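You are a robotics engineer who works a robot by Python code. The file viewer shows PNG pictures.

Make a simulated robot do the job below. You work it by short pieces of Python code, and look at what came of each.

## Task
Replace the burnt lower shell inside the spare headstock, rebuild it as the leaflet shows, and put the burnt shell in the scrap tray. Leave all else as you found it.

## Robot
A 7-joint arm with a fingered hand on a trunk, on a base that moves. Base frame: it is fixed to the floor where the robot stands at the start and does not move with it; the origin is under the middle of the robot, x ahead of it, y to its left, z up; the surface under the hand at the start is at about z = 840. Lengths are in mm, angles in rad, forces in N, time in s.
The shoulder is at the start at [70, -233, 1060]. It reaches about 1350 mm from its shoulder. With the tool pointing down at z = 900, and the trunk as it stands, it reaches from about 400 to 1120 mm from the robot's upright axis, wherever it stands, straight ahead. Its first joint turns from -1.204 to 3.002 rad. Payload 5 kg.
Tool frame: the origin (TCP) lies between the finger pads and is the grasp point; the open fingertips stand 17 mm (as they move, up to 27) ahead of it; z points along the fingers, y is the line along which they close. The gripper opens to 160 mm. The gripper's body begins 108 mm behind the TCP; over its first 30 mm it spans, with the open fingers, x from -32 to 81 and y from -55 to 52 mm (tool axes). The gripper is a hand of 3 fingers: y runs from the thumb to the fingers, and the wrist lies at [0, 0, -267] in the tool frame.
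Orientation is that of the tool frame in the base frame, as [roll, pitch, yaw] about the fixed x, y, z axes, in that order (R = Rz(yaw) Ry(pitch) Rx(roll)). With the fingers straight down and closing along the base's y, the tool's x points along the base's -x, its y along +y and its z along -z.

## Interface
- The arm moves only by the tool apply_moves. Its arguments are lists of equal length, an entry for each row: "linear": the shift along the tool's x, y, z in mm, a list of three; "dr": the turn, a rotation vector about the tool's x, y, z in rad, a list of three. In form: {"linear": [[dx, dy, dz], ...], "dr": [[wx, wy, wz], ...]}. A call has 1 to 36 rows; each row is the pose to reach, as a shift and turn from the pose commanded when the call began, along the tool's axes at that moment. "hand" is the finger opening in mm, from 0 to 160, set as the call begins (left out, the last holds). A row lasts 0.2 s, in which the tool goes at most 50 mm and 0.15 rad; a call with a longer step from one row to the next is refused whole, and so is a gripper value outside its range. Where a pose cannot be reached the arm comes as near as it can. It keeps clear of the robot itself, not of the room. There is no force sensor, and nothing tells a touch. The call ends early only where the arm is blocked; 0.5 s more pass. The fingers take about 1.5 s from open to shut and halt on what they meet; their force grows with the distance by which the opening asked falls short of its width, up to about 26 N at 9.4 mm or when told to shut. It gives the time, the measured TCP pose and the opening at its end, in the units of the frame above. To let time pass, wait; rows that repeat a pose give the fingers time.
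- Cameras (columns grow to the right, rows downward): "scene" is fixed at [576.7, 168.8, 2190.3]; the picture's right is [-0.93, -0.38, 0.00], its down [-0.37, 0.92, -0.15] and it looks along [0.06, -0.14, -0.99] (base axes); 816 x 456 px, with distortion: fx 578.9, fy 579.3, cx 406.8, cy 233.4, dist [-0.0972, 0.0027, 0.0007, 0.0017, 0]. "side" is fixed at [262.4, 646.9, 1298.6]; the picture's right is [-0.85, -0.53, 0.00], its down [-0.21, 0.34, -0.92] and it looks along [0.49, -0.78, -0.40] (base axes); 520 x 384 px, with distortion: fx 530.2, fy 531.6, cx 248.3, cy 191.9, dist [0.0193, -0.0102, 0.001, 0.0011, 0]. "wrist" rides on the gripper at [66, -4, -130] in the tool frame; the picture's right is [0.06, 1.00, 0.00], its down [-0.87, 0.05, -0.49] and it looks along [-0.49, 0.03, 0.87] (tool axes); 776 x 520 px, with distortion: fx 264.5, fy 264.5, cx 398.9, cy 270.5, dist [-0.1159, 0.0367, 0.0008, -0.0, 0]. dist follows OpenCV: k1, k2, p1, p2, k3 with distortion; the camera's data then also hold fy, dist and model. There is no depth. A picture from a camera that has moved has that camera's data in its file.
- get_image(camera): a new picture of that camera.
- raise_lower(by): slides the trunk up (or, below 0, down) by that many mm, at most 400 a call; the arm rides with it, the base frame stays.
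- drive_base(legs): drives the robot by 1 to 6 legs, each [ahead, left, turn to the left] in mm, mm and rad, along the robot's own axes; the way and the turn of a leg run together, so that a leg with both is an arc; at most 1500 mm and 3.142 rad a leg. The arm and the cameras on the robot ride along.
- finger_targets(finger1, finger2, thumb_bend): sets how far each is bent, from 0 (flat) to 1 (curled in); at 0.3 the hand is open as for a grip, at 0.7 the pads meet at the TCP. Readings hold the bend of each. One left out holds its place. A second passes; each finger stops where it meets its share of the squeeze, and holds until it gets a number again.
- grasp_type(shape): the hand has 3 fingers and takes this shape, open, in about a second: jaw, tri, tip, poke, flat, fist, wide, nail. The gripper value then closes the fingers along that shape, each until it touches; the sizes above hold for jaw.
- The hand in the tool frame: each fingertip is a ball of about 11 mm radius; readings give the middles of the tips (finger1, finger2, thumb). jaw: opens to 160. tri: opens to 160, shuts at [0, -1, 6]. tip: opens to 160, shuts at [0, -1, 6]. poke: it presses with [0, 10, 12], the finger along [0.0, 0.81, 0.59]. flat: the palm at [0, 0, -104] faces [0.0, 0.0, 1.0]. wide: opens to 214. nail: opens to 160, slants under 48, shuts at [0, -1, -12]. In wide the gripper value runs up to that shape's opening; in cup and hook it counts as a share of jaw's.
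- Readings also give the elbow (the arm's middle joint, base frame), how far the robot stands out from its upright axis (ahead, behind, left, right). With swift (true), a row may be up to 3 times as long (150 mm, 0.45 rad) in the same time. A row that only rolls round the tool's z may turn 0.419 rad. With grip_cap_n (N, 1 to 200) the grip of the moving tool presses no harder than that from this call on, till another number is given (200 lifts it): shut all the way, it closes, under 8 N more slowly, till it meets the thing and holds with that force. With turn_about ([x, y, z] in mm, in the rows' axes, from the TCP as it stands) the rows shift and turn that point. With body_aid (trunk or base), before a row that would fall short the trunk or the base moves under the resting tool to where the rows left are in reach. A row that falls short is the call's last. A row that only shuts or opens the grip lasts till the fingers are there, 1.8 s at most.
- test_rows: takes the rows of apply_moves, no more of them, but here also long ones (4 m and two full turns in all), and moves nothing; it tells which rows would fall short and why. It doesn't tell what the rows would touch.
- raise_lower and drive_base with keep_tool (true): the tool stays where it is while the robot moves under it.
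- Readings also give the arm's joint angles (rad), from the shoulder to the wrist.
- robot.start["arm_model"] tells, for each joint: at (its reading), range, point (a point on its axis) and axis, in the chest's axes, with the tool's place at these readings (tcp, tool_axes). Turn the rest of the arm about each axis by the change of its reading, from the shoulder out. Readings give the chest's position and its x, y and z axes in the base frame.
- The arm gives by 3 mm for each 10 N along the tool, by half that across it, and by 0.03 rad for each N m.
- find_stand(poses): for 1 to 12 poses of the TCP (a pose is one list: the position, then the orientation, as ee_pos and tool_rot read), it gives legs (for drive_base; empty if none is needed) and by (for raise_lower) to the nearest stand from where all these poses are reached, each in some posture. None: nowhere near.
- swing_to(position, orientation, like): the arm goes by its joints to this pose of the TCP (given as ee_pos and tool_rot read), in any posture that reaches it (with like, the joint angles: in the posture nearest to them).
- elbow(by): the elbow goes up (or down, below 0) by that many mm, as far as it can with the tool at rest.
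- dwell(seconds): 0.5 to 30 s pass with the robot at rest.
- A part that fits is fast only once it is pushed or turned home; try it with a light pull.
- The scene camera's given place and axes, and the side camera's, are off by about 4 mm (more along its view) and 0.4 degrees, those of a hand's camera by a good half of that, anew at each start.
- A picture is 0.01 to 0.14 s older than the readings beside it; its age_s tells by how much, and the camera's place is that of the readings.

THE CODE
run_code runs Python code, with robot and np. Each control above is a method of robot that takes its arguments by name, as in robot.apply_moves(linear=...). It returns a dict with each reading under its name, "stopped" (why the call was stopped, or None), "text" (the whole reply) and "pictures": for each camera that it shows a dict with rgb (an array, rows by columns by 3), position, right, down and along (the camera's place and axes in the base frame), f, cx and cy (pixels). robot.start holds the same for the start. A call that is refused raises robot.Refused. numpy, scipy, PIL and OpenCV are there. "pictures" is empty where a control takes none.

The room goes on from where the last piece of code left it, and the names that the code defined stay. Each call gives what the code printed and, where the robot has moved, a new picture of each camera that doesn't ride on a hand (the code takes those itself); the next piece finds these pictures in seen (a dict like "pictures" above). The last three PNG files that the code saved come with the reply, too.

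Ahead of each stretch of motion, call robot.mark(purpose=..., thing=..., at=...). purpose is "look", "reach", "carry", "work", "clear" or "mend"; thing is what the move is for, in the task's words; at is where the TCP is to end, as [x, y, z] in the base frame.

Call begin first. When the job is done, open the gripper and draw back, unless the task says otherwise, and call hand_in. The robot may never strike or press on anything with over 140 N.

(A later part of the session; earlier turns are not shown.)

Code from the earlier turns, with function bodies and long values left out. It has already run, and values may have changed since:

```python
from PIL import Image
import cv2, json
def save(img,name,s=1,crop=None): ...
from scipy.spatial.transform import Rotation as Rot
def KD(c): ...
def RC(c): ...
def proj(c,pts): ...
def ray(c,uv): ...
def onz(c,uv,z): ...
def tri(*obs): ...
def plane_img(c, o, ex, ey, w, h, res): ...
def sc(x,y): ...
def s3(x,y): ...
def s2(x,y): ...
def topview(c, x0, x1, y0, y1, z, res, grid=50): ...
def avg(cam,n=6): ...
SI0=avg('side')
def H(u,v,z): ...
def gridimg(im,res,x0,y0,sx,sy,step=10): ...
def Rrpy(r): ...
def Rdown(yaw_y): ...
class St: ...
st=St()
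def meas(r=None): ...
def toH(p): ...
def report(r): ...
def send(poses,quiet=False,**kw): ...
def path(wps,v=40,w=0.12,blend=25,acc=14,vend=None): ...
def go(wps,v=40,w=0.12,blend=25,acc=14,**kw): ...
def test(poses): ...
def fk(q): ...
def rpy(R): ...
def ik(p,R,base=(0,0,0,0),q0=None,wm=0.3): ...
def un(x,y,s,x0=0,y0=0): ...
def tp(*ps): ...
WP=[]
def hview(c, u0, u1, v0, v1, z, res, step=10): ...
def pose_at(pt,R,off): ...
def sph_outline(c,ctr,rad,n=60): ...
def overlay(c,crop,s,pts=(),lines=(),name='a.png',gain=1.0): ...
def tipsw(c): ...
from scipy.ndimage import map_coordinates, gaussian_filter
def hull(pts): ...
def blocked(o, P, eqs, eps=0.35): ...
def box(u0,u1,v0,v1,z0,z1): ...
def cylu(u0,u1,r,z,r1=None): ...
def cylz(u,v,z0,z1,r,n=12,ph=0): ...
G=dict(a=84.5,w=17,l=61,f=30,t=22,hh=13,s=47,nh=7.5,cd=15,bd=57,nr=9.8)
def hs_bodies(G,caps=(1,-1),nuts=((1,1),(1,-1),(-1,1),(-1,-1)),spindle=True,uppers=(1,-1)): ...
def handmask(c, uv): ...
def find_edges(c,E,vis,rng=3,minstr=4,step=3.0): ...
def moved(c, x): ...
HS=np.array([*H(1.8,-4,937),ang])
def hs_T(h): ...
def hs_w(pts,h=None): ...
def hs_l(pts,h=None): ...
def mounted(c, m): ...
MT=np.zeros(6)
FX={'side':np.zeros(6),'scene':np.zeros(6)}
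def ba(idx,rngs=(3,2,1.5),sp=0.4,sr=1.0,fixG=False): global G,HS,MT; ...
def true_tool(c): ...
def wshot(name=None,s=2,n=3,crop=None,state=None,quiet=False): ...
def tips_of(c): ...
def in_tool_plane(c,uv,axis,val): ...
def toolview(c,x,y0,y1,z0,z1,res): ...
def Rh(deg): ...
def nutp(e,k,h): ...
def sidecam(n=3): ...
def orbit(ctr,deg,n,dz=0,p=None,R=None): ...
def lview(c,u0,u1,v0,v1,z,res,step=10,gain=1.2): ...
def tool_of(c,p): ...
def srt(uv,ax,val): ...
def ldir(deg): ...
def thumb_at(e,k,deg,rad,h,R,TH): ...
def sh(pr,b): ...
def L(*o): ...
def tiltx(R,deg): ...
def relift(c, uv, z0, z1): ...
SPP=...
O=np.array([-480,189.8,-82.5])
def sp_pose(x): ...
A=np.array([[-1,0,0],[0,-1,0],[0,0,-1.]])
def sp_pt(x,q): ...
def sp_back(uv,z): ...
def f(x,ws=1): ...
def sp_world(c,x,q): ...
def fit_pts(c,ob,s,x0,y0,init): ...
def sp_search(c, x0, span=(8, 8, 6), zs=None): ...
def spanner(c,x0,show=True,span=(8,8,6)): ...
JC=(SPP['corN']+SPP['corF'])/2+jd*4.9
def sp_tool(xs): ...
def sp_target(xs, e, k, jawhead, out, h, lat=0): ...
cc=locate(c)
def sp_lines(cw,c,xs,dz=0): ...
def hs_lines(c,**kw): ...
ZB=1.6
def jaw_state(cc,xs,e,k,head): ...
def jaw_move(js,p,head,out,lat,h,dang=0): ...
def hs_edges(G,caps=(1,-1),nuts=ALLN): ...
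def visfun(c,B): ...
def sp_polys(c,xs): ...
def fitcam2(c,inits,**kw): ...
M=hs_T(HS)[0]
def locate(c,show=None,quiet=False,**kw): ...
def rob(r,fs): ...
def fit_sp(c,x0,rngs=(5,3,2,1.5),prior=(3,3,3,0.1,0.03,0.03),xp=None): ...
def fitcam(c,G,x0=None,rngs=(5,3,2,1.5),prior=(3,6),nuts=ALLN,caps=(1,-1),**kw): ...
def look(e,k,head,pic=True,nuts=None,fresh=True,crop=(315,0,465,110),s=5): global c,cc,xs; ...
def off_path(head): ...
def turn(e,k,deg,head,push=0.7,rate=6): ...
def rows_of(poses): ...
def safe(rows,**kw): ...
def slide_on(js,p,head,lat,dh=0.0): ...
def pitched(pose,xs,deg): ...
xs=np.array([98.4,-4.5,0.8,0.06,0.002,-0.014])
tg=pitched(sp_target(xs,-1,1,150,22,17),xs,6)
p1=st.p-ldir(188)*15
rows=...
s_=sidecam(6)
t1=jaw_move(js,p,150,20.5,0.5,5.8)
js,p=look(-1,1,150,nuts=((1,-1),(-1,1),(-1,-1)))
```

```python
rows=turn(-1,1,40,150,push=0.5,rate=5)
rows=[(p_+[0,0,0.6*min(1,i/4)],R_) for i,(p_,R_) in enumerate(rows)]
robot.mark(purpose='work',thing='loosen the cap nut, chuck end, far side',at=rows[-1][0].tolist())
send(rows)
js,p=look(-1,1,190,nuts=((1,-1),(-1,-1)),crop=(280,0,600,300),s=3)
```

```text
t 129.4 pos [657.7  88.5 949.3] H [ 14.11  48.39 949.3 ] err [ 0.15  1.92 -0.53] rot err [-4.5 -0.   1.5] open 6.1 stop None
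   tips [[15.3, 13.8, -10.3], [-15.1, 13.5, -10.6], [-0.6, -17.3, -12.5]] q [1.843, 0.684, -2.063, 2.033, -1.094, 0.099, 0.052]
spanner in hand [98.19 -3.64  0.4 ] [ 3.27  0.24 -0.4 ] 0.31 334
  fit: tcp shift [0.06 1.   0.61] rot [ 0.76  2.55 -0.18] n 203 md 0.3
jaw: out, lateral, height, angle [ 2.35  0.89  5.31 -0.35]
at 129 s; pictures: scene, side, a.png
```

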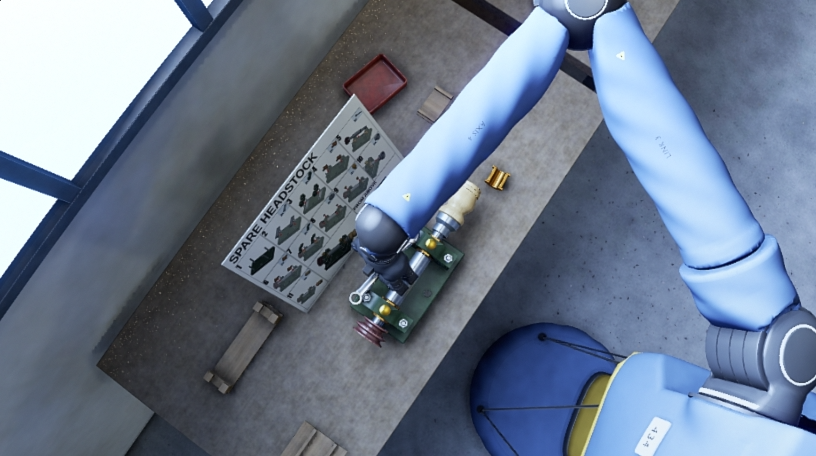

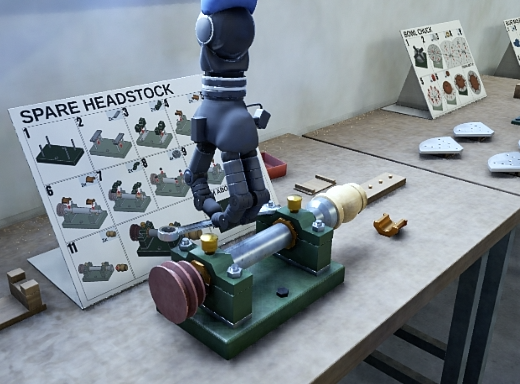

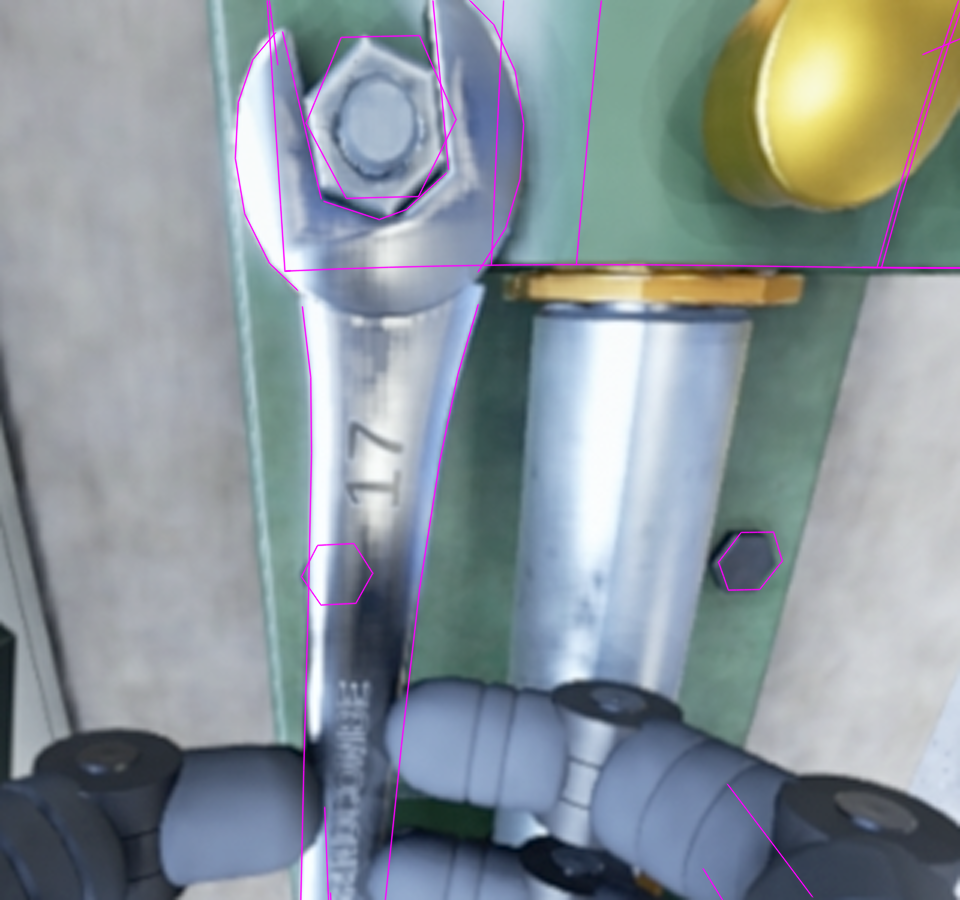

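```python
def sp_home(xs,dz=0):
    x_=xs.copy();x_[3]=0.03
    R=M@A@sp_pose(x_)[0].T;return hs_w(O+[0,0,dz])-R@x_[:3],R
tg=sp_home(xs,14)
p1=st.p-ldir(190)*15
rows=path([(p1,st.R,7),(p1+[0,0,20],st.R,12),(hs_w([10,62,62]),Rh(86),30),(hs_w([-300,120,55]),Rh(90)),(tg[0]+[0,0,45],tg[1],30),(tg[0],tg[1],14)],v=42,w=0.12,acc=7,blend=9)
robot.mark(purpose='carry',thing='spanner to its rest',at=sp_home(xs)[0].tolist())
safe(rows)
c=wshot(quiet=True);xs,uv,ln,md=fit_sp(c,xs,rngs=(3,2,1.5),prior=(2,2,0.7,0.02,0.006,0.02));print(xs,md)
print('jaw',hs_l(sp_world(c,xs,O)),'ring',hs_l(sp_world(c,xs,SPP['ring'])),'ee',hs_l(st.last['ee_pos']),hs_l(c['tcp']))
ribs=[proj(c,hs_w([(u0,165.3,-85.5),(u0+8,165.3,-85.5),(u0+8,212.8,-85.5),(u0,212.8,-85.5),(u0,165.3,-85.5)])) for u0 in(-428.7,-357)]
overlay(c,(280,60,520,340),3,lines=ln+ribs,name='a.png')
```

```text
t 134.6 pos [ 706.  -325.9  867.7] H [-379.74  186.01  867.7 ] err [ 1.2  -0.17  0.25] rot err [ 1.8 -0.8  2.2] open 5.6 stop None
   tips [[15.3, 13.8, -10.3], [-15.0, 14.1, -10.7], [-0.6, -17.3, -12.5]] q [1.794, 1.087, -2.176, 1.635, -1.175, 0.096, -0.82]
[97.99 -4.83  1.07  0.06  0.01 -0.01] 0.3595274790616323
jaw [-478.46  192.15  -69.42] ring [-294.36  189.32  -65.84] ee [-381.7   188.07  -67.35] [-380.46  187.76  -67.47]
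at 135 s; pictures: scene, side, a.png
```

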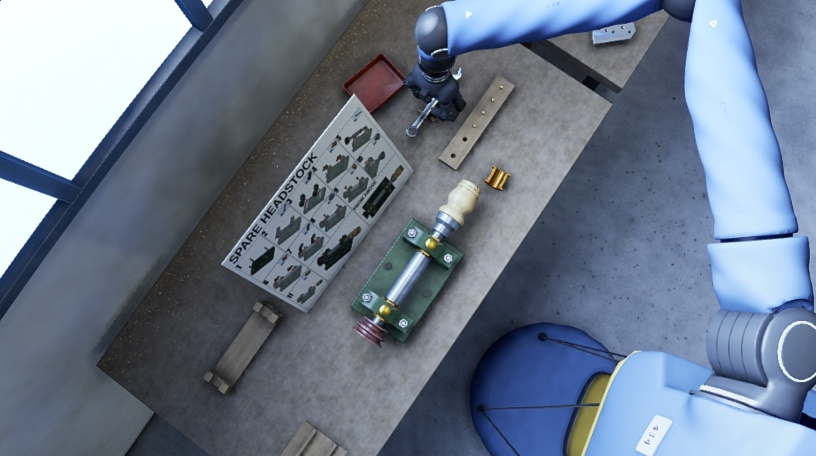

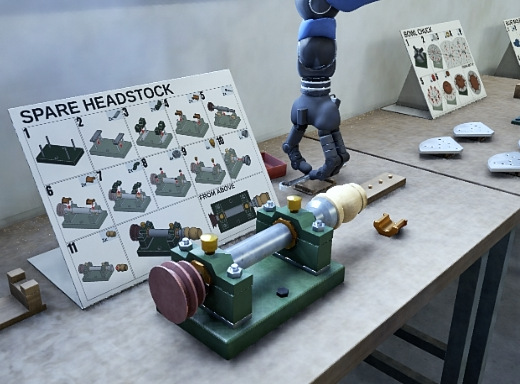

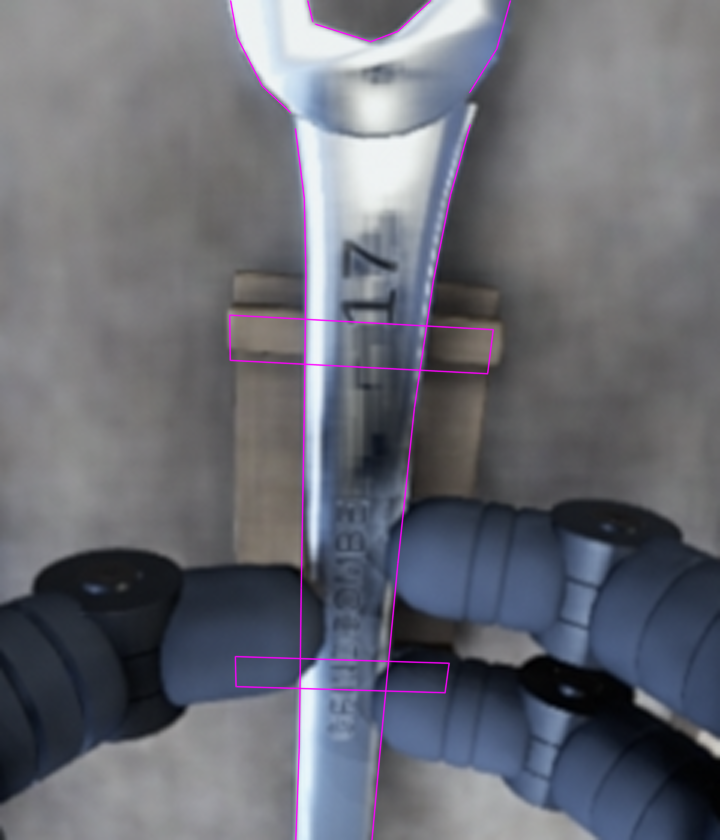

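```python
go([(st.p+M@np.array([-2.5,-1,-13.8]),st.R)],v=5,acc=3)
c=wshot();xs,uv,ln,md=fit_sp(c,xs,rngs=(3,2,1.5),prior=(2,2,0.7,0.02,0.006,0.02));print(xs,md,hs_l(sp_world(c,xs,O)))
SP_PARK=(st.p.copy(),st.R.copy(),xs.copy(),st.last['ee_pos'])
robot.mark(purpose='clear',thing='spanner',at=(st.p+[0,0,45]).tolist())
send([(st.p,st.R)],hand=32)
c=wshot();xs2=spanner(c,xs,span=(3,3,3));print(hs_l(sp_world(c,xs2,O)))
```

```text
t 135.7 pos [ 705.6 -328.3  852.5] H [-382.17  186.15  852.5 ] err [ 2.31 -0.34 -1.15] rot err [ 1.8 -0.8  2.2] open 5.6 stop None
   tips [[15.3, 13.8, -10.3], [-15.0, 14.1, -10.7], [-0.6, -17.3, -12.5]] q [1.77, 1.086, -2.178, 1.621, -1.154, 0.089, -0.829]
pic 54 tcp local [-383.94  188.69  -81.99] off cmd [ 0.36  2.83 -0.6 ] rot [ 4.2 -3.   1.4]
[98.04 -4.79  1.09  0.06  0.01 -0.01] 0.3572499768528235 [-481.99  192.9   -84.09]
t 137.2 pos [ 705.5 -328.5  852.7] H [-382.39  186.09  852.7 ] err [ 2.21 -0.54 -0.95] rot err [ 1.8 -0.8  2.2] open 32.0 stop None
   tips [[14.6, 25.7, -12.3], [-14.8, 25.7, -12.4], [0.5, -29.2, -13.1]] q [1.77, 1.087, -2.178, 1.621, -1.155, 0.089, -0.829]
pic 55 tcp local [-384.11  188.63  -81.82] off cmd [ 0.18  2.77 -0.43] rot [ 3.8 -2.9  1.2]
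spanner in hand [98.09 -5.32  0.54] [-1.45  5.58 -1.13] md 0.3 n 372 shaft at x=0 [ 0.54 -1.46 10.21]
[-482.21  193.37  -83.34]
at 137 s; pictures: scene, side, sp.png
```

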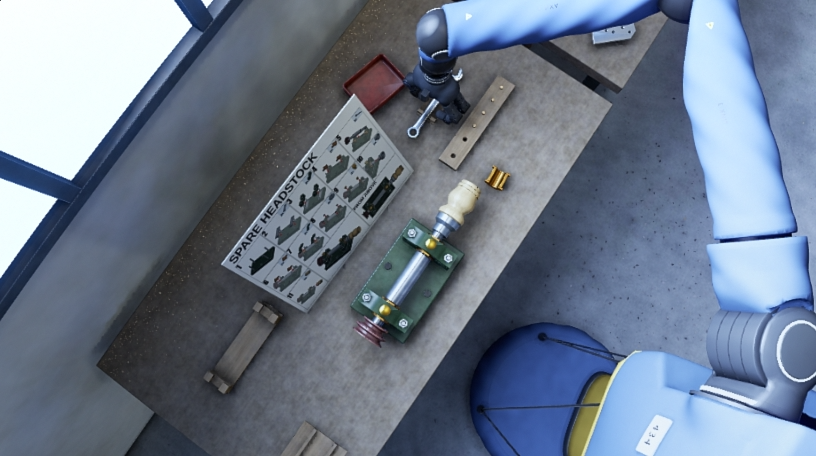

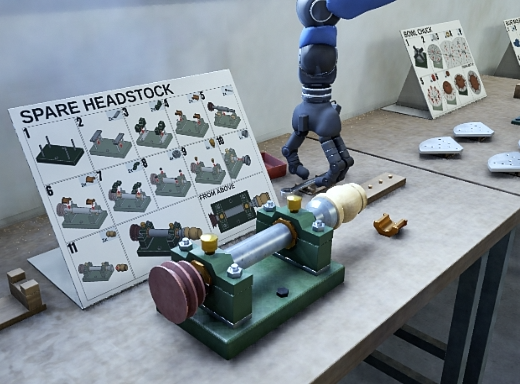

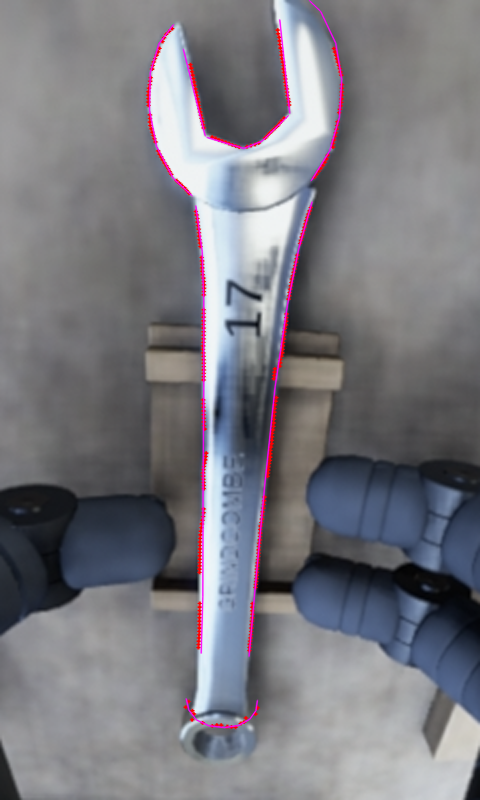

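```python
TH=np.array([0,-82,4.5]);BIAS=M@np.array([1.0,1.8,0.3])
def thumb(e,k,deg,rad,h,A_): 
    R=Rh(A_);return nutp(e,k,h)+ldir(deg)*rad-R@TH-BIAS,R
go([(st.p+[0,0,40],st.R)],v=18,acc=8,quiet=True) if False else None
tg=thumb(-1,1,270-108,29,12.5,90)
robot.mark(purpose='reach',thing='cap nut, chuck end, far side',at=tg[0].tolist())
rows=path([(st.p+[0,0,45],st.R,25),(hs_w([-340,120,60]),Rh(90)),(tg[0]+[0,0,62],tg[1]),(tg[0]+[0,0,22],tg[1],20)],v=42,acc=9,blend=15)
print([np.round(hs_l(r_[0])) for r_ in rows[:6]])
send(rows[:4],quiet=True);safe(rows[4:],hand=140)
STATE=dict(caps=(1,-1),nuts=())
c=wshot();cc=locate(c);print(hs_l(tipsw(cc))-[-G['a'],G['s'],0])
def nutview(cc,e,k,z=8,half=22,res=0.11): 
    return lview(cc,e*G['a']-half,e*G['a']+half,k*G['s']-half,k*G['s']+half,z,res,step=0)
save(cc['rgb'],'w.png',1.5)
```

```text
[array([-384.,  186.,  -74.]), array([-384.,  186.,  -58.]), array([-383.,  183.,  -36.]), array([-373.,  170.,  -13.]), array([-360.,  150.,   16.]), array([-346.,  129.,   47.])]
t 141.5 pos [537.2 -14.1 971.1] H [-112.33  -46.8   971.1 ] err [ 1.01 -0.15 -2.65] rot err [-1.8  1.   2.2] open 140.0 stop None
   tips [[15.1, 79.8, 6.9], [-15.2, 80.5, 6.9], [-0.3, -83.1, 4.9]] q [1.927, 0.876, -2.105, 2.334, -1.237, -0.012, 0.04]
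pic 56 tcp local [-113.84  -41.69   37.35] off cmd [-0.36  3.07 -1.35] rot [-1.4  1.6  0.8]
  fit: tcp shift [2.44 0.43 0.45] rot [-1.58 -0.54  1.21] n 193 md 0.25
[[ -41.78 -169.03   30.98]
 [ -11.48 -169.79   30.88]
 [ -26.05   -6.16   32.87]]
at 141 s; pictures: scene, side, w.png
```

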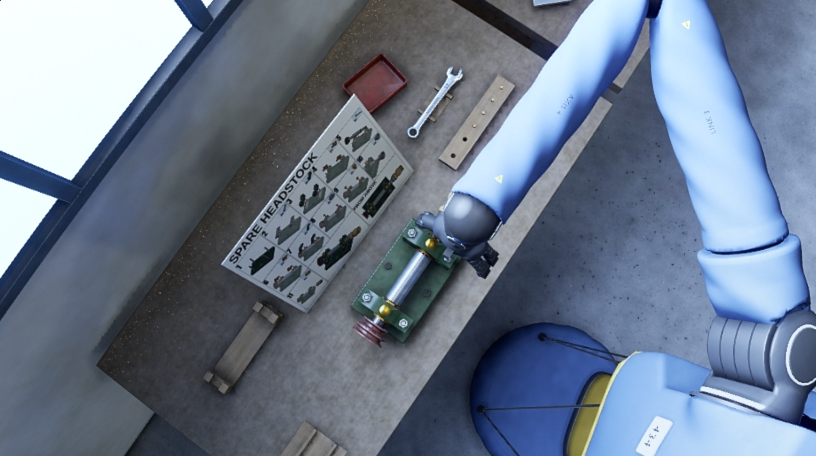

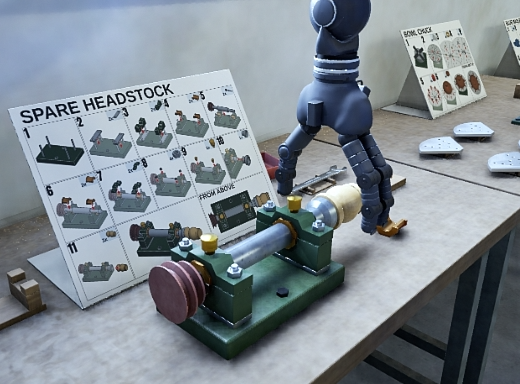

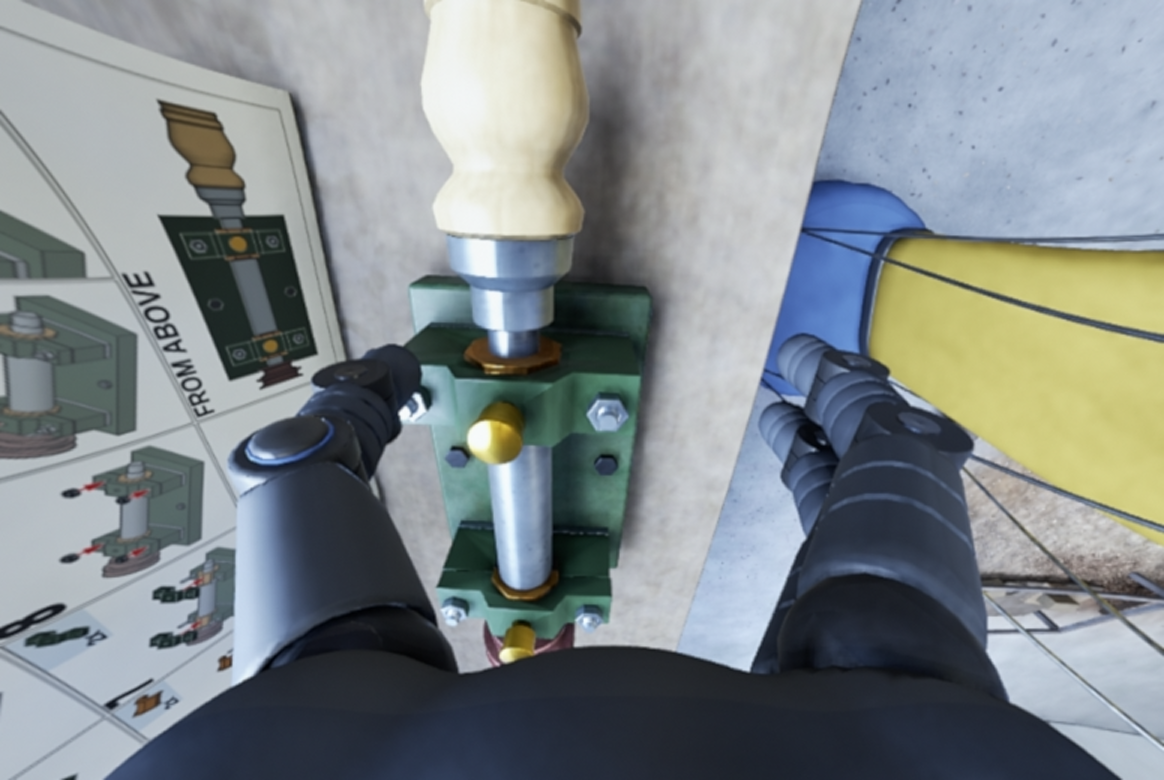

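```python
BIAS=M@np.array([1.8,3.0,-0.5]);TH=np.array([0,-82.5,4.7])
def roll_rows(e,k,A_,h,rad,sign=1,span=110,step=20):
    o=270 if k>0 else 90
    a0,a1=o-sign*span,o+sign*span;n=int(np.ceil(2*span/step))
    rows=[thumb(e,k,a0+sign*2,(26+rad)/2,h,A_)]+[thumb(e,k,a,rad,h,A_) for a in np.linspace(a0+sign*4,a1,n+1)]
    rows+=[thumb(e,k,a1-sign*4,23,h,A_),thumb(e,k,a1-sign*8,29,h+1,A_)]
    return rows
def nutside(e,k,name='b.png',zs=(0,8,15),extra=None):
    s_=sidecam(8);out=[]
    for cam in(moved(SI0,FX['side']),s_):
        o=np.array(cam['position']);ctr=nutp(e,k,0);d=ctr-o;d[2]=0;d/=np.linalg.norm(d);ex=np.cross(d,[0,0,1.])
        im=plane_img(cam,ctr-ex*22+[0,0,36],ex,[0,0,-1.],44,48,0.1).copy()
        for z in range(-10,36,5): cv2.line(im,(0,int((36-z)*10)),(25,int((36-z)*10)),(255,0,0),1);cv2.putText(im,str(z),(27,int((36-z)*10)+4),0,0.45,(255,0,0),1)
        out.append(im)
    if extra is not None: out.append(cv2.resize(extra,(480,480)))
    save(np.hstack(out),name)
robot.mark(purpose='work',thing='run up the cap nut, chuck end, far side',at=thumb(-1,1,12,29,13,90)[0].tolist())
rows=path([thumb(-1,1,270-108,27,13,90)],v=10,acc=6)+roll_rows(-1,1,90,13,15.5)
send(rows)
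c=wshot();cc=locate(c);print(hs_l(tipsw(cc))-[-G['a'],G['s'],0])
nutside(-1,1,extra=nutview(cc,-1,1))
```

```text
t 145.7 pos [549.3  39.3 952.6] H [-57.58 -46.65 952.6 ] err [ 0.07 -0.35 -1.65] rot err [-2.3 -1.1  2.2] open 139.1 stop None
   tips [[15.1, 79.8, 6.9], [-15.2, 80.5, 6.9], [0.1, -78.4, 5.9]] q [1.868, 0.759, -2.072, 2.297, -1.215, -0.037, 0.124]
pic 57 tcp local [-58.85 -41.93  17.61] off cmd [-0.51  1.59 -1.59] rot [-0.9 -1.8  0.3]
  fit: tcp shift [0.96 0.02 1.52] rot [-1.38  0.01 -4.3 ] n 280 md 0.36
[[  12.22 -169.76   12.08]
 [  42.52 -170.34   12.02]
 [  26.59  -11.51   13.41]]
at 146 s; pictures: scene, side, b.png
```

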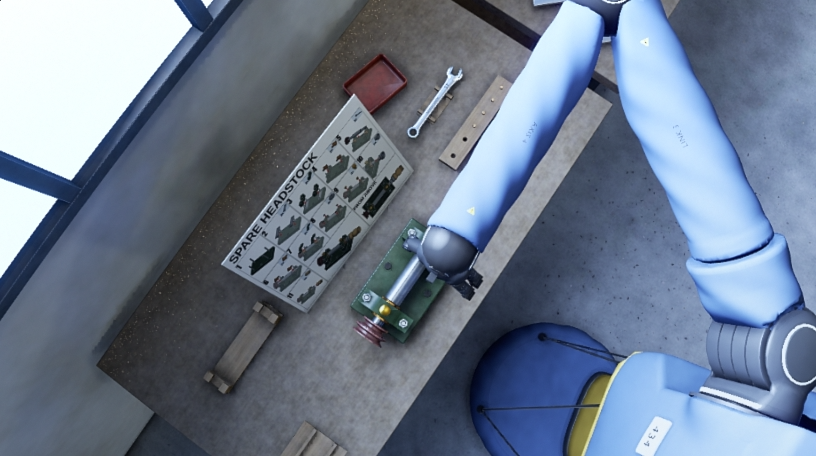

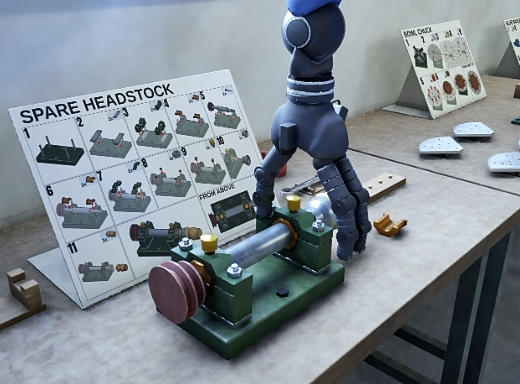

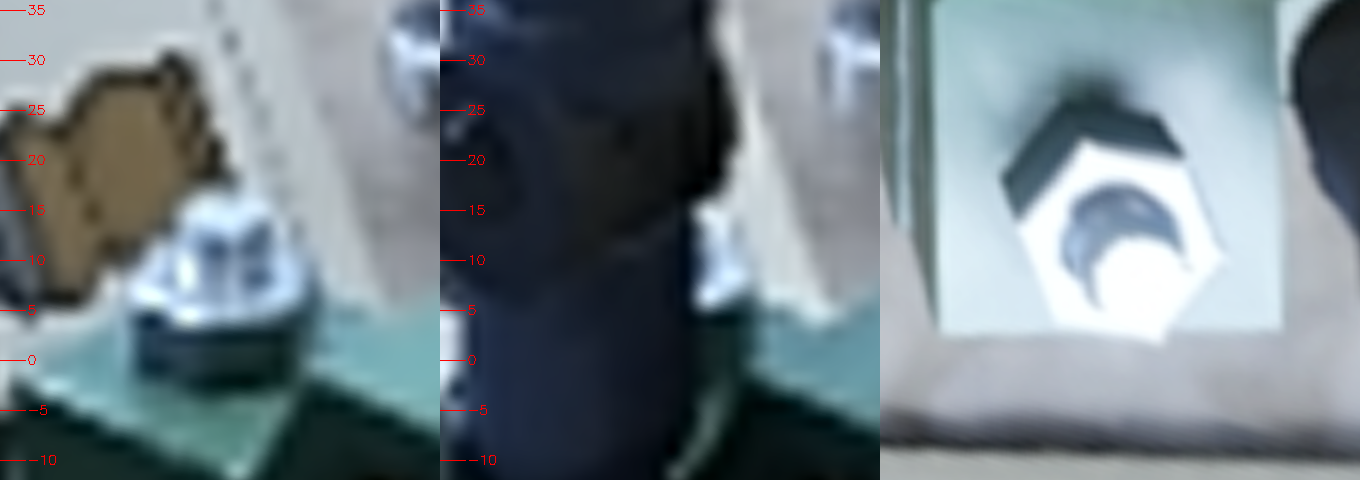

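```python
c=wshot('a.png',s=2,n=8)
s_=sidecam(8); save(s_['rgb'],'b.png',3)
sc=avg('scene',6); save(sc['rgb'],'c.png',2)
print(G, BIAS, TH)
```

```text
pic 58 tcp local [-58.85 -41.93  17.61] off cmd [-0.51  1.59 -1.59] rot [-0.9 -1.8  0.3]
{'a': 84.9, 'w': 16.9, 'l': 61.95, 'f': np.float64(31.11719703526153), 't': np.float64(21.96110713138933), 'hh': np.float64(12.95829274271968), 's': 48, 'nh': np.float64(7.852274126148996), 'cd': 15, 'bd': 57, 'nr': np.float64(9.799064830764005), 'bv': np.float64(55.041835154506124), 'bz': np.float64(-59.932622677624906), 'br': np.float64(9.090150306738641)} [ 3.32  1.11 -0.5 ] [  0.  -82.5   4.7]
at 146 s; pictures: a.png, b.png, c.png
```

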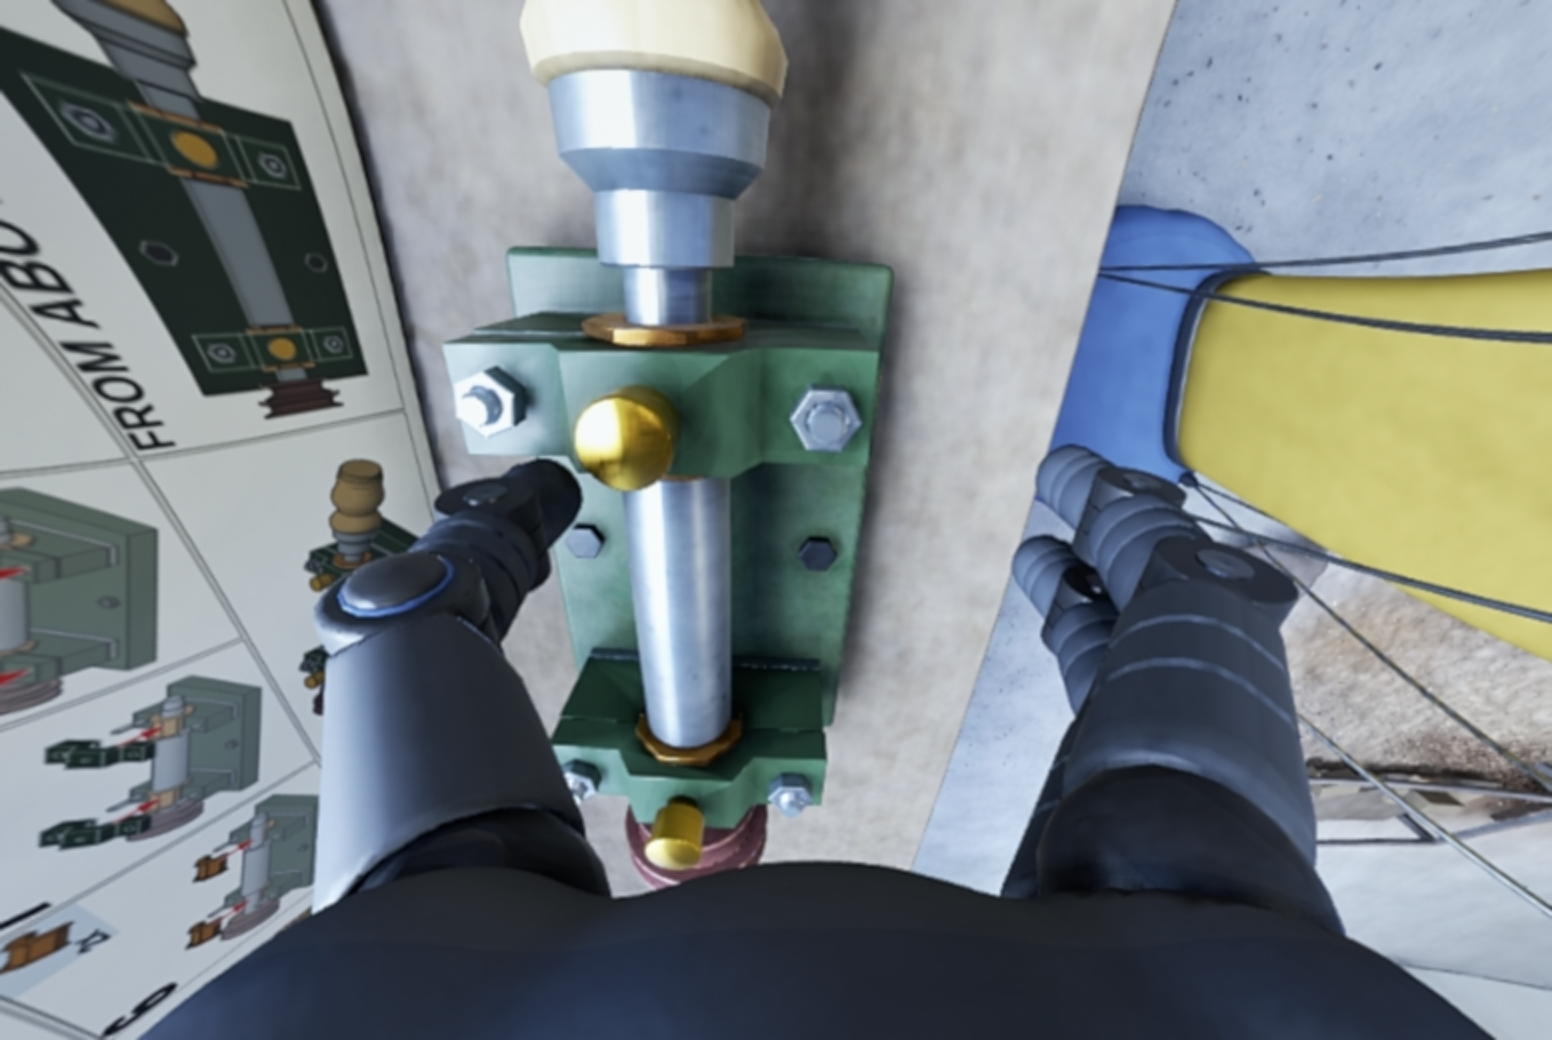

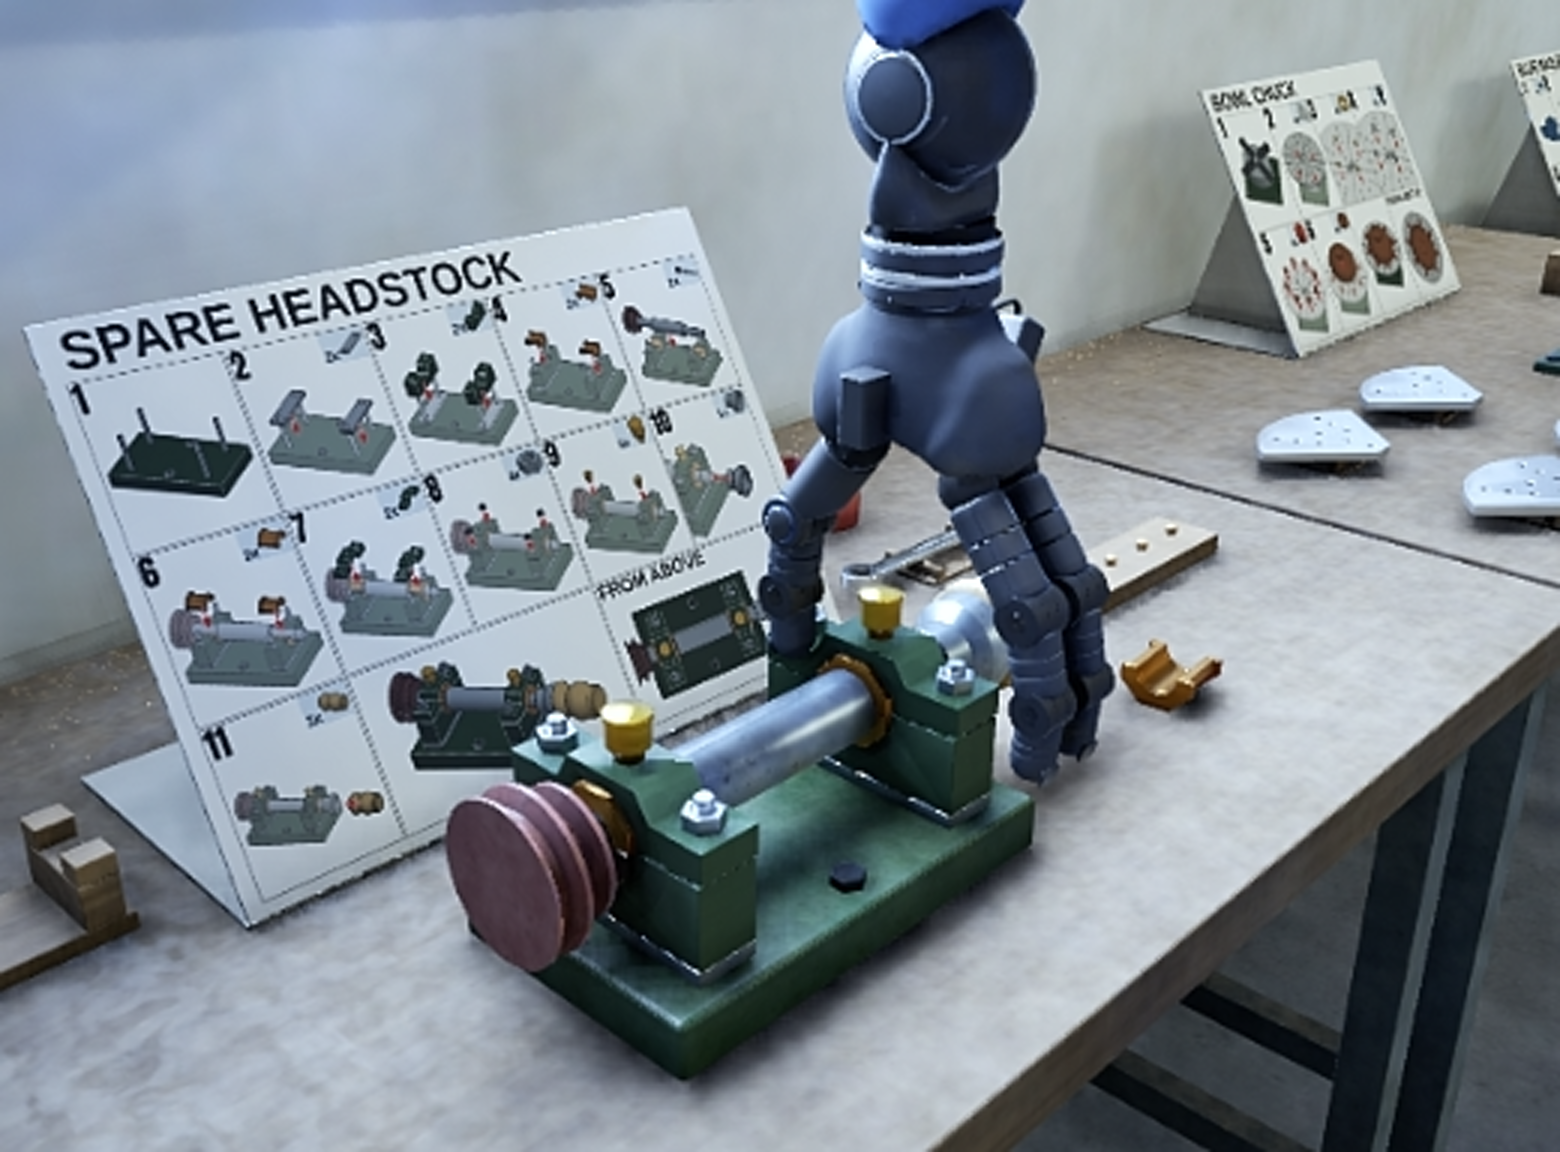

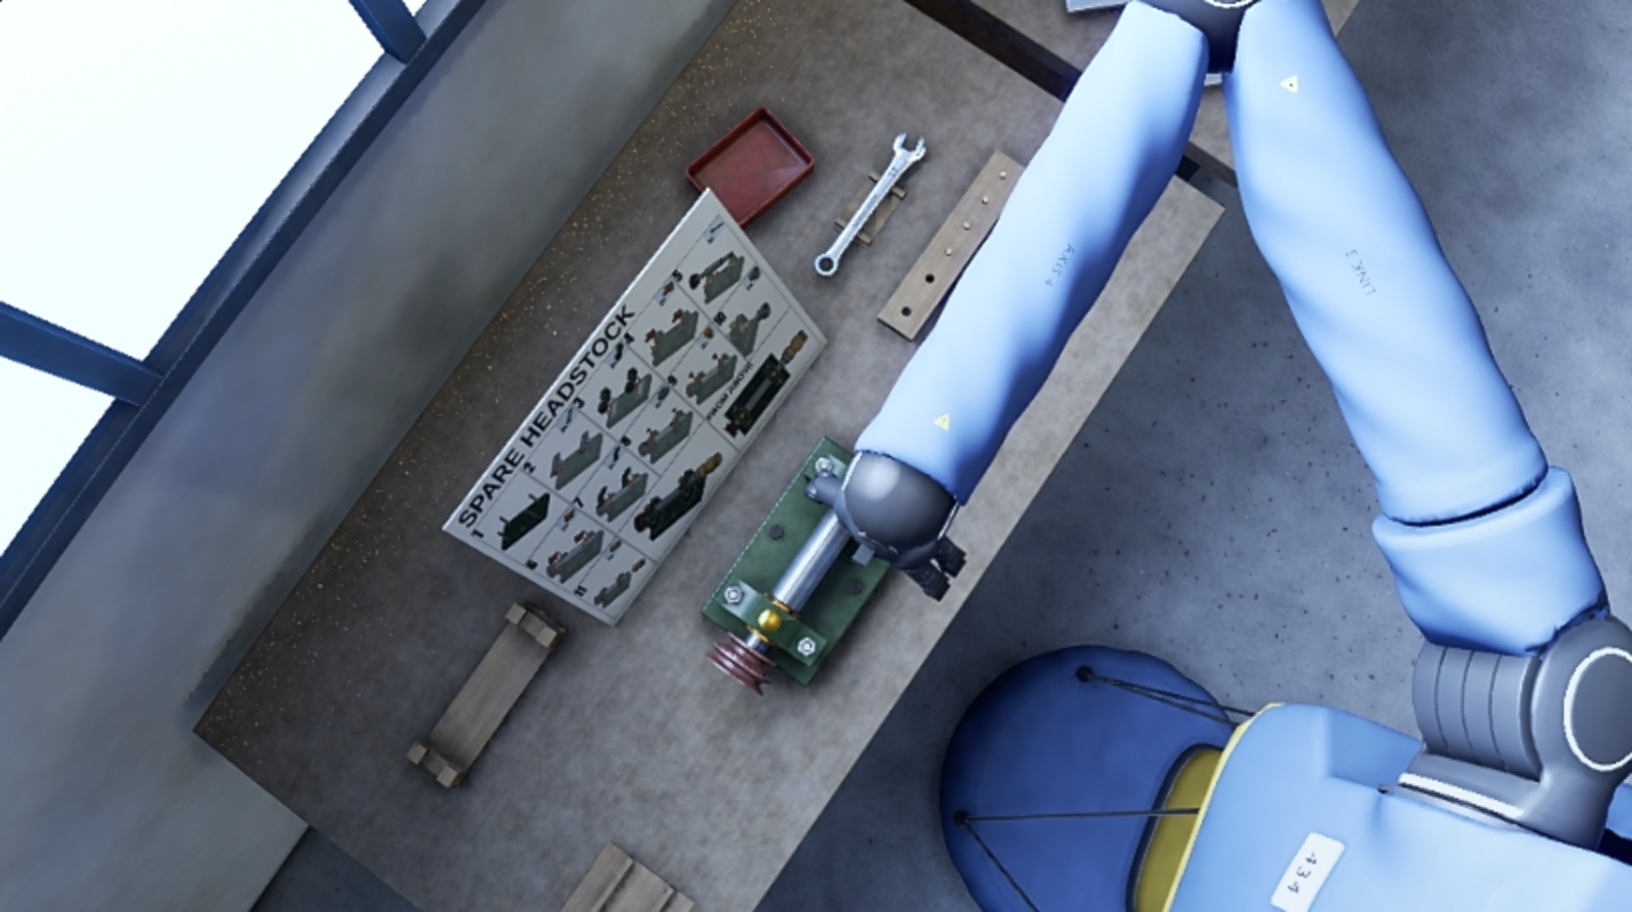

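```python
cc=locate(c)
def hexl(e,k,ang,z,r=9.8): return np.array([nutp(e,k,z)+ldir(ang+60*i)*r for i in range(7)])
def circ(e,k,z,r=5): return np.array([nutp(e,k,z)+ldir(15*i)*r for i in range(25)])
def nutcrop(cc,e,k,half=32):
    x,y=proj(cc,[nutp(e,k,6)])[0]; return (int(x-half),int(y-half),int(x+half),int(y+half))
cr=nutcrop(cc,-1,1,28)
ims=[]
overlay(cc,cr,12,name='a.png',gain=0.7); ims.append(np.array(Image.open('a.png')))
overlay(cc,cr,12,lines=[proj(cc,hexl(-1,1,40,8)),proj(cc,hexl(-1,1,40,0)),proj(cc,circ(-1,1,15))]+hs_lines(cc,nuts=()),name='a.png',gain=0.7); ims.append(np.array(Image.open('a.png')))
save(np.hstack(ims),'a.png')
print(hs_l(cc['position']))
c0=locate(mounted(WP[56],MT)); print(hs_l(c0['position']))
cr=nutcrop(c0,-1,1,28);ims=[]
overlay(c0,cr,12,name='b.png',gain=0.7); ims.append(np.array(Image.open('b.png')))
overlay(c0,cr,12,lines=[proj(c0,hexl(-1,1,9,8)),proj(c0,hexl(-1,1,9,0)),proj(c0,circ(-1,1,15))]+hs_lines(c0,nuts=()),name='b.png',gain=0.7); ims.append(np.array(Image.open('b.png')))
save(np.hstack(ims),'b.png')
```

```text
fit: tcp shift [0.96 0.01 1.53] rot [-1.49 -0.01 -4.09] n 281 md 0.36
[-126.82  -37.62  150.62]
  fit: tcp shift [2.44 0.43 0.45] rot [-1.58 -0.54  1.21] n 193 md 0.25
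[-180.16  -36.21  169.35]
at 146 s; pictures: a.png, b.png
```

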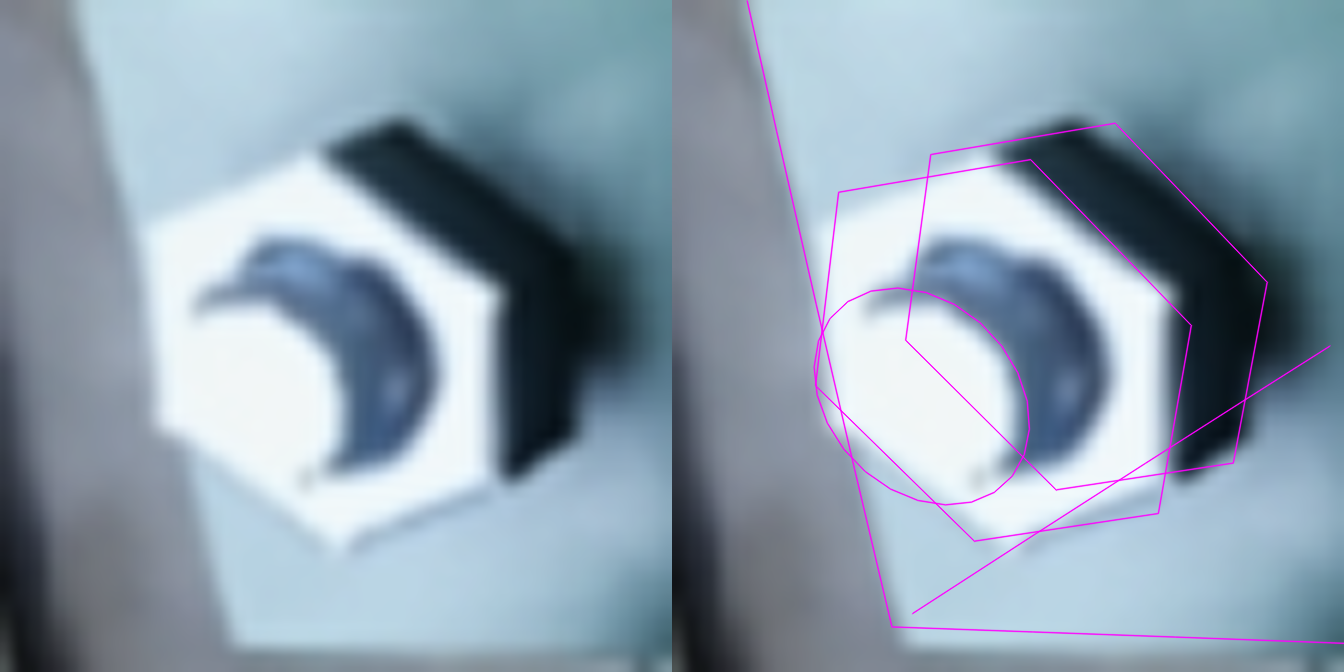

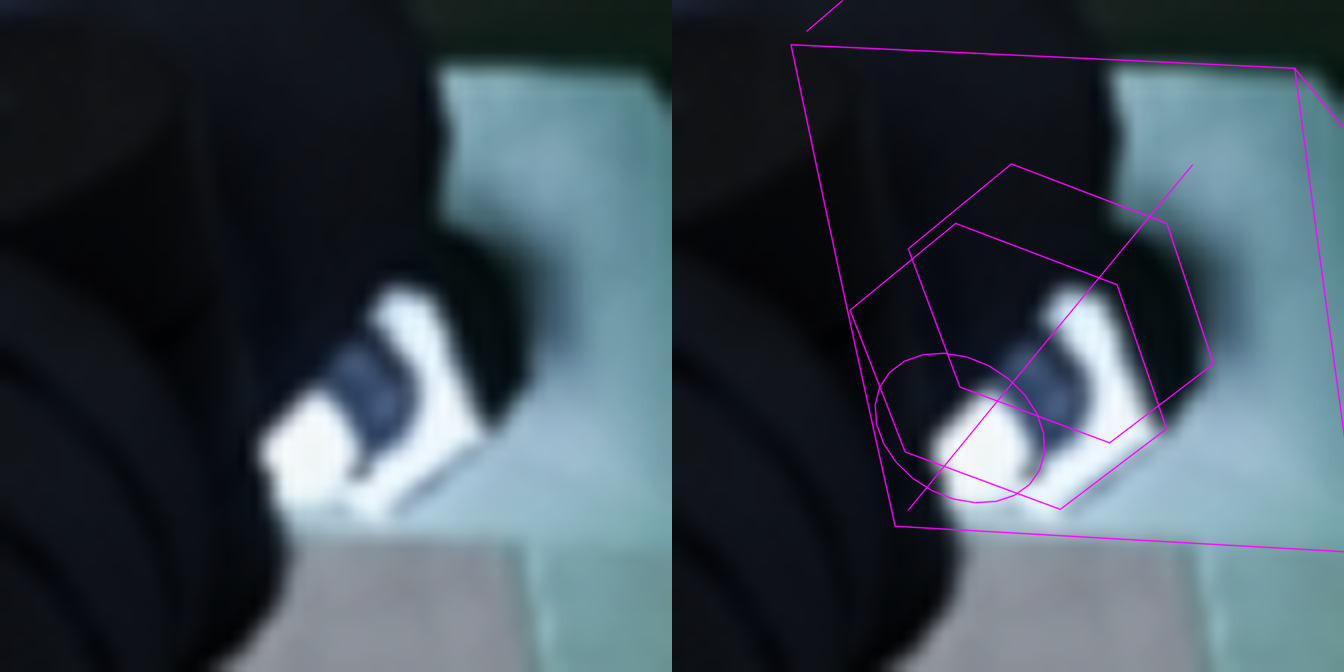

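```python
from scipy.optimize import least_squares
def nut_score(cc,e,k,ang,z,du=0,dv=0):
    if 'gm' not in cc:
        g=cc['rgb'].astype(float); cc['gx']=[gaussian_filter(g[...,i],0.6,order=(0,1)) for i in range(3)]; cc['gy']=[gaussian_filter(g[...,i],0.6,order=(1,0)) for i in range(3)]; cc['gm']=1
    H=hexl(e,k,ang,z,9.81)+M[:,0]*du+M[:,1]*dv;sc=0
    for i in range(6):
        P=np.linspace(H[i],H[i+1],9)[1:-1];uv=proj(cc,P);t=uv[-1]-uv[0];t/=np.linalg.norm(t);n=np.array([-t[1],t[0]])
        gg=np.array([map_coordinates(cc['gx'][j],[uv[:,1],uv[:,0]],order=1)*n[0]+map_coordinates(cc['gy'][j],[uv[:,1],uv[:,0]],order=1)*n[1] for j in range(3)])
        sc+=np.sqrt(np.linalg.norm(gg.mean(1)))
    return sc
def nut_fit(cc,e,k,zr=(7,20),show='a.png',half=26):
    from scipy.optimize import minimize
    best=sorted([(-nut_score(cc,e,k,a,z),a,z) for a in range(0,60,4) for z in np.arange(zr[0],zr[1],0.7)])[:3]
    rs=[minimize(lambda x:-nut_score(cc,e,k,x[0],x[1]),[a,z],method='Nelder-Mead') for _,a,z in best]
    r=min(rs,key=lambda r:r.fun);a,z=r.x
    if show:
        cr=nutcrop(cc,e,k,half);ims=[]
        overlay(cc,cr,10,name=show,gain=0.8); ims.append(np.array(Image.open(show)))
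        overlay(cc,cr,10,lines=[proj(cc,hexl(e,k,a,z)),proj(cc,hexl(e,k,a,z-8)),proj(cc,circ(e,k,15))]+hs_lines(cc,nuts=()),name=show,gain=0.8); ims.append(np.array(Image.open(show)))
        save(np.hstack(ims),show)
    return round((a-30)%60,1),round(z,2),round(-r.fun,1)
print(nut_fit(cc,-1,1))
print(nut_fit(cc,-1,-1,show='b.png'))
```

```text
(np.float64(19.9), np.float64(8.31), np.float64(38.1))
(np.float64(1.2), np.float64(9.52), np.float64(45.0))
at 146 s; pictures: a.png, b.png
```

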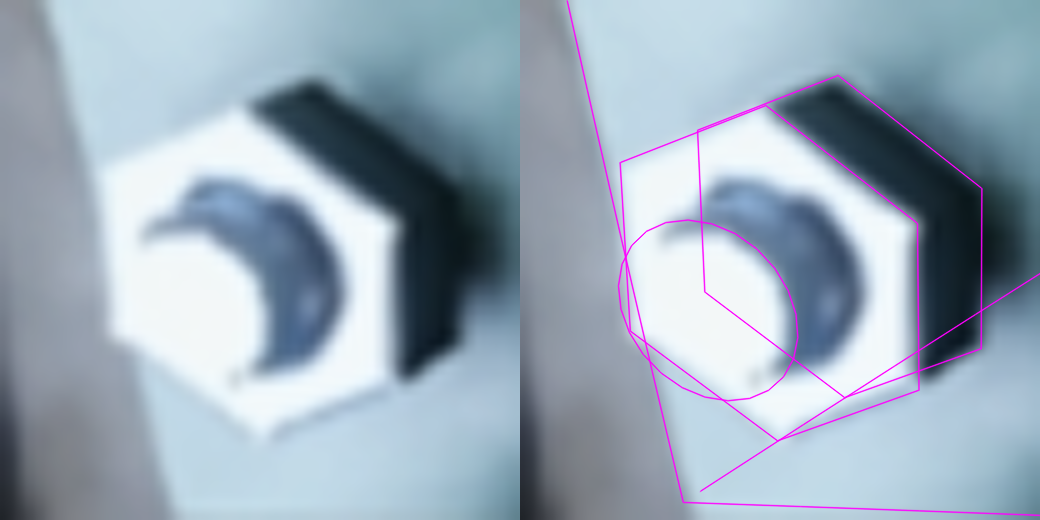

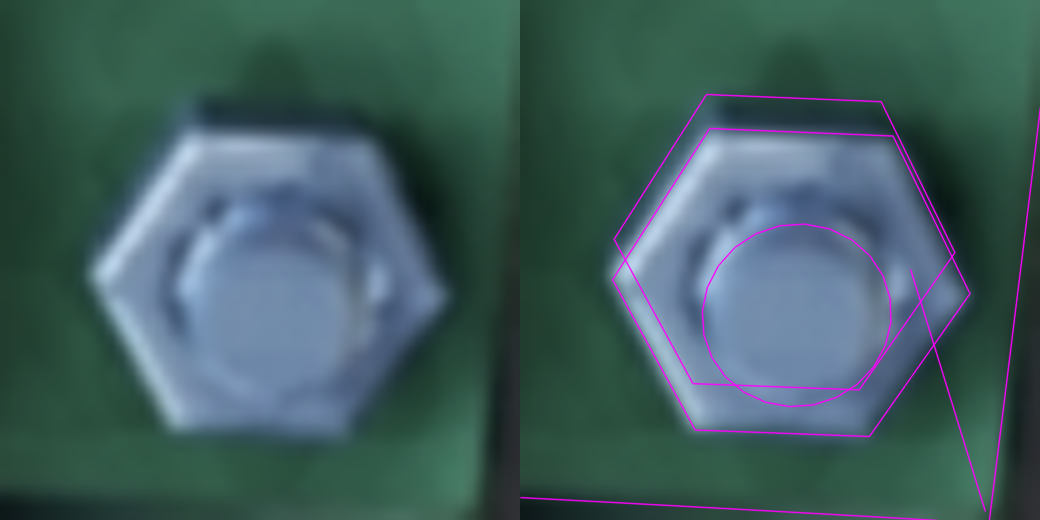

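```python
def nutpair(e,k,zs=(0,8,15)):
    s_=sidecam(16);out=[]
    for cam in(moved(SI0,FX['side']),s_):
        o=np.array(cam['position']);ctr=nutp(e,k,0);d=ctr-o;d[2]=0;d/=np.linalg.norm(d);ex=np.cross(d,[0,0,1.])
        im=plane_img(cam,ctr-ex*18+[0,0,26],ex,[0,0,-1.],36,40,0.1).copy()
        out.append(im)
    return out
rows=[]
for e,k in((-1,-1),(1,-1),(1,1)):
    a,b=nutpair(e,k);d=np.clip(128+(b.astype(float)-a)*1.5,0,255).astype(np.uint8)
    im=np.hstack([a,b,d]).copy()
    for z in range(-10,26,5): cv2.line(im,(0,int((26-z)*10)),(1080,int((26-z)*10)),(255,0,0),1) if z in(0,10) else None
    rows.append(im)
save(np.vstack(rows),'a.png')
```

```text
at 146 s; pictures: a.png
```

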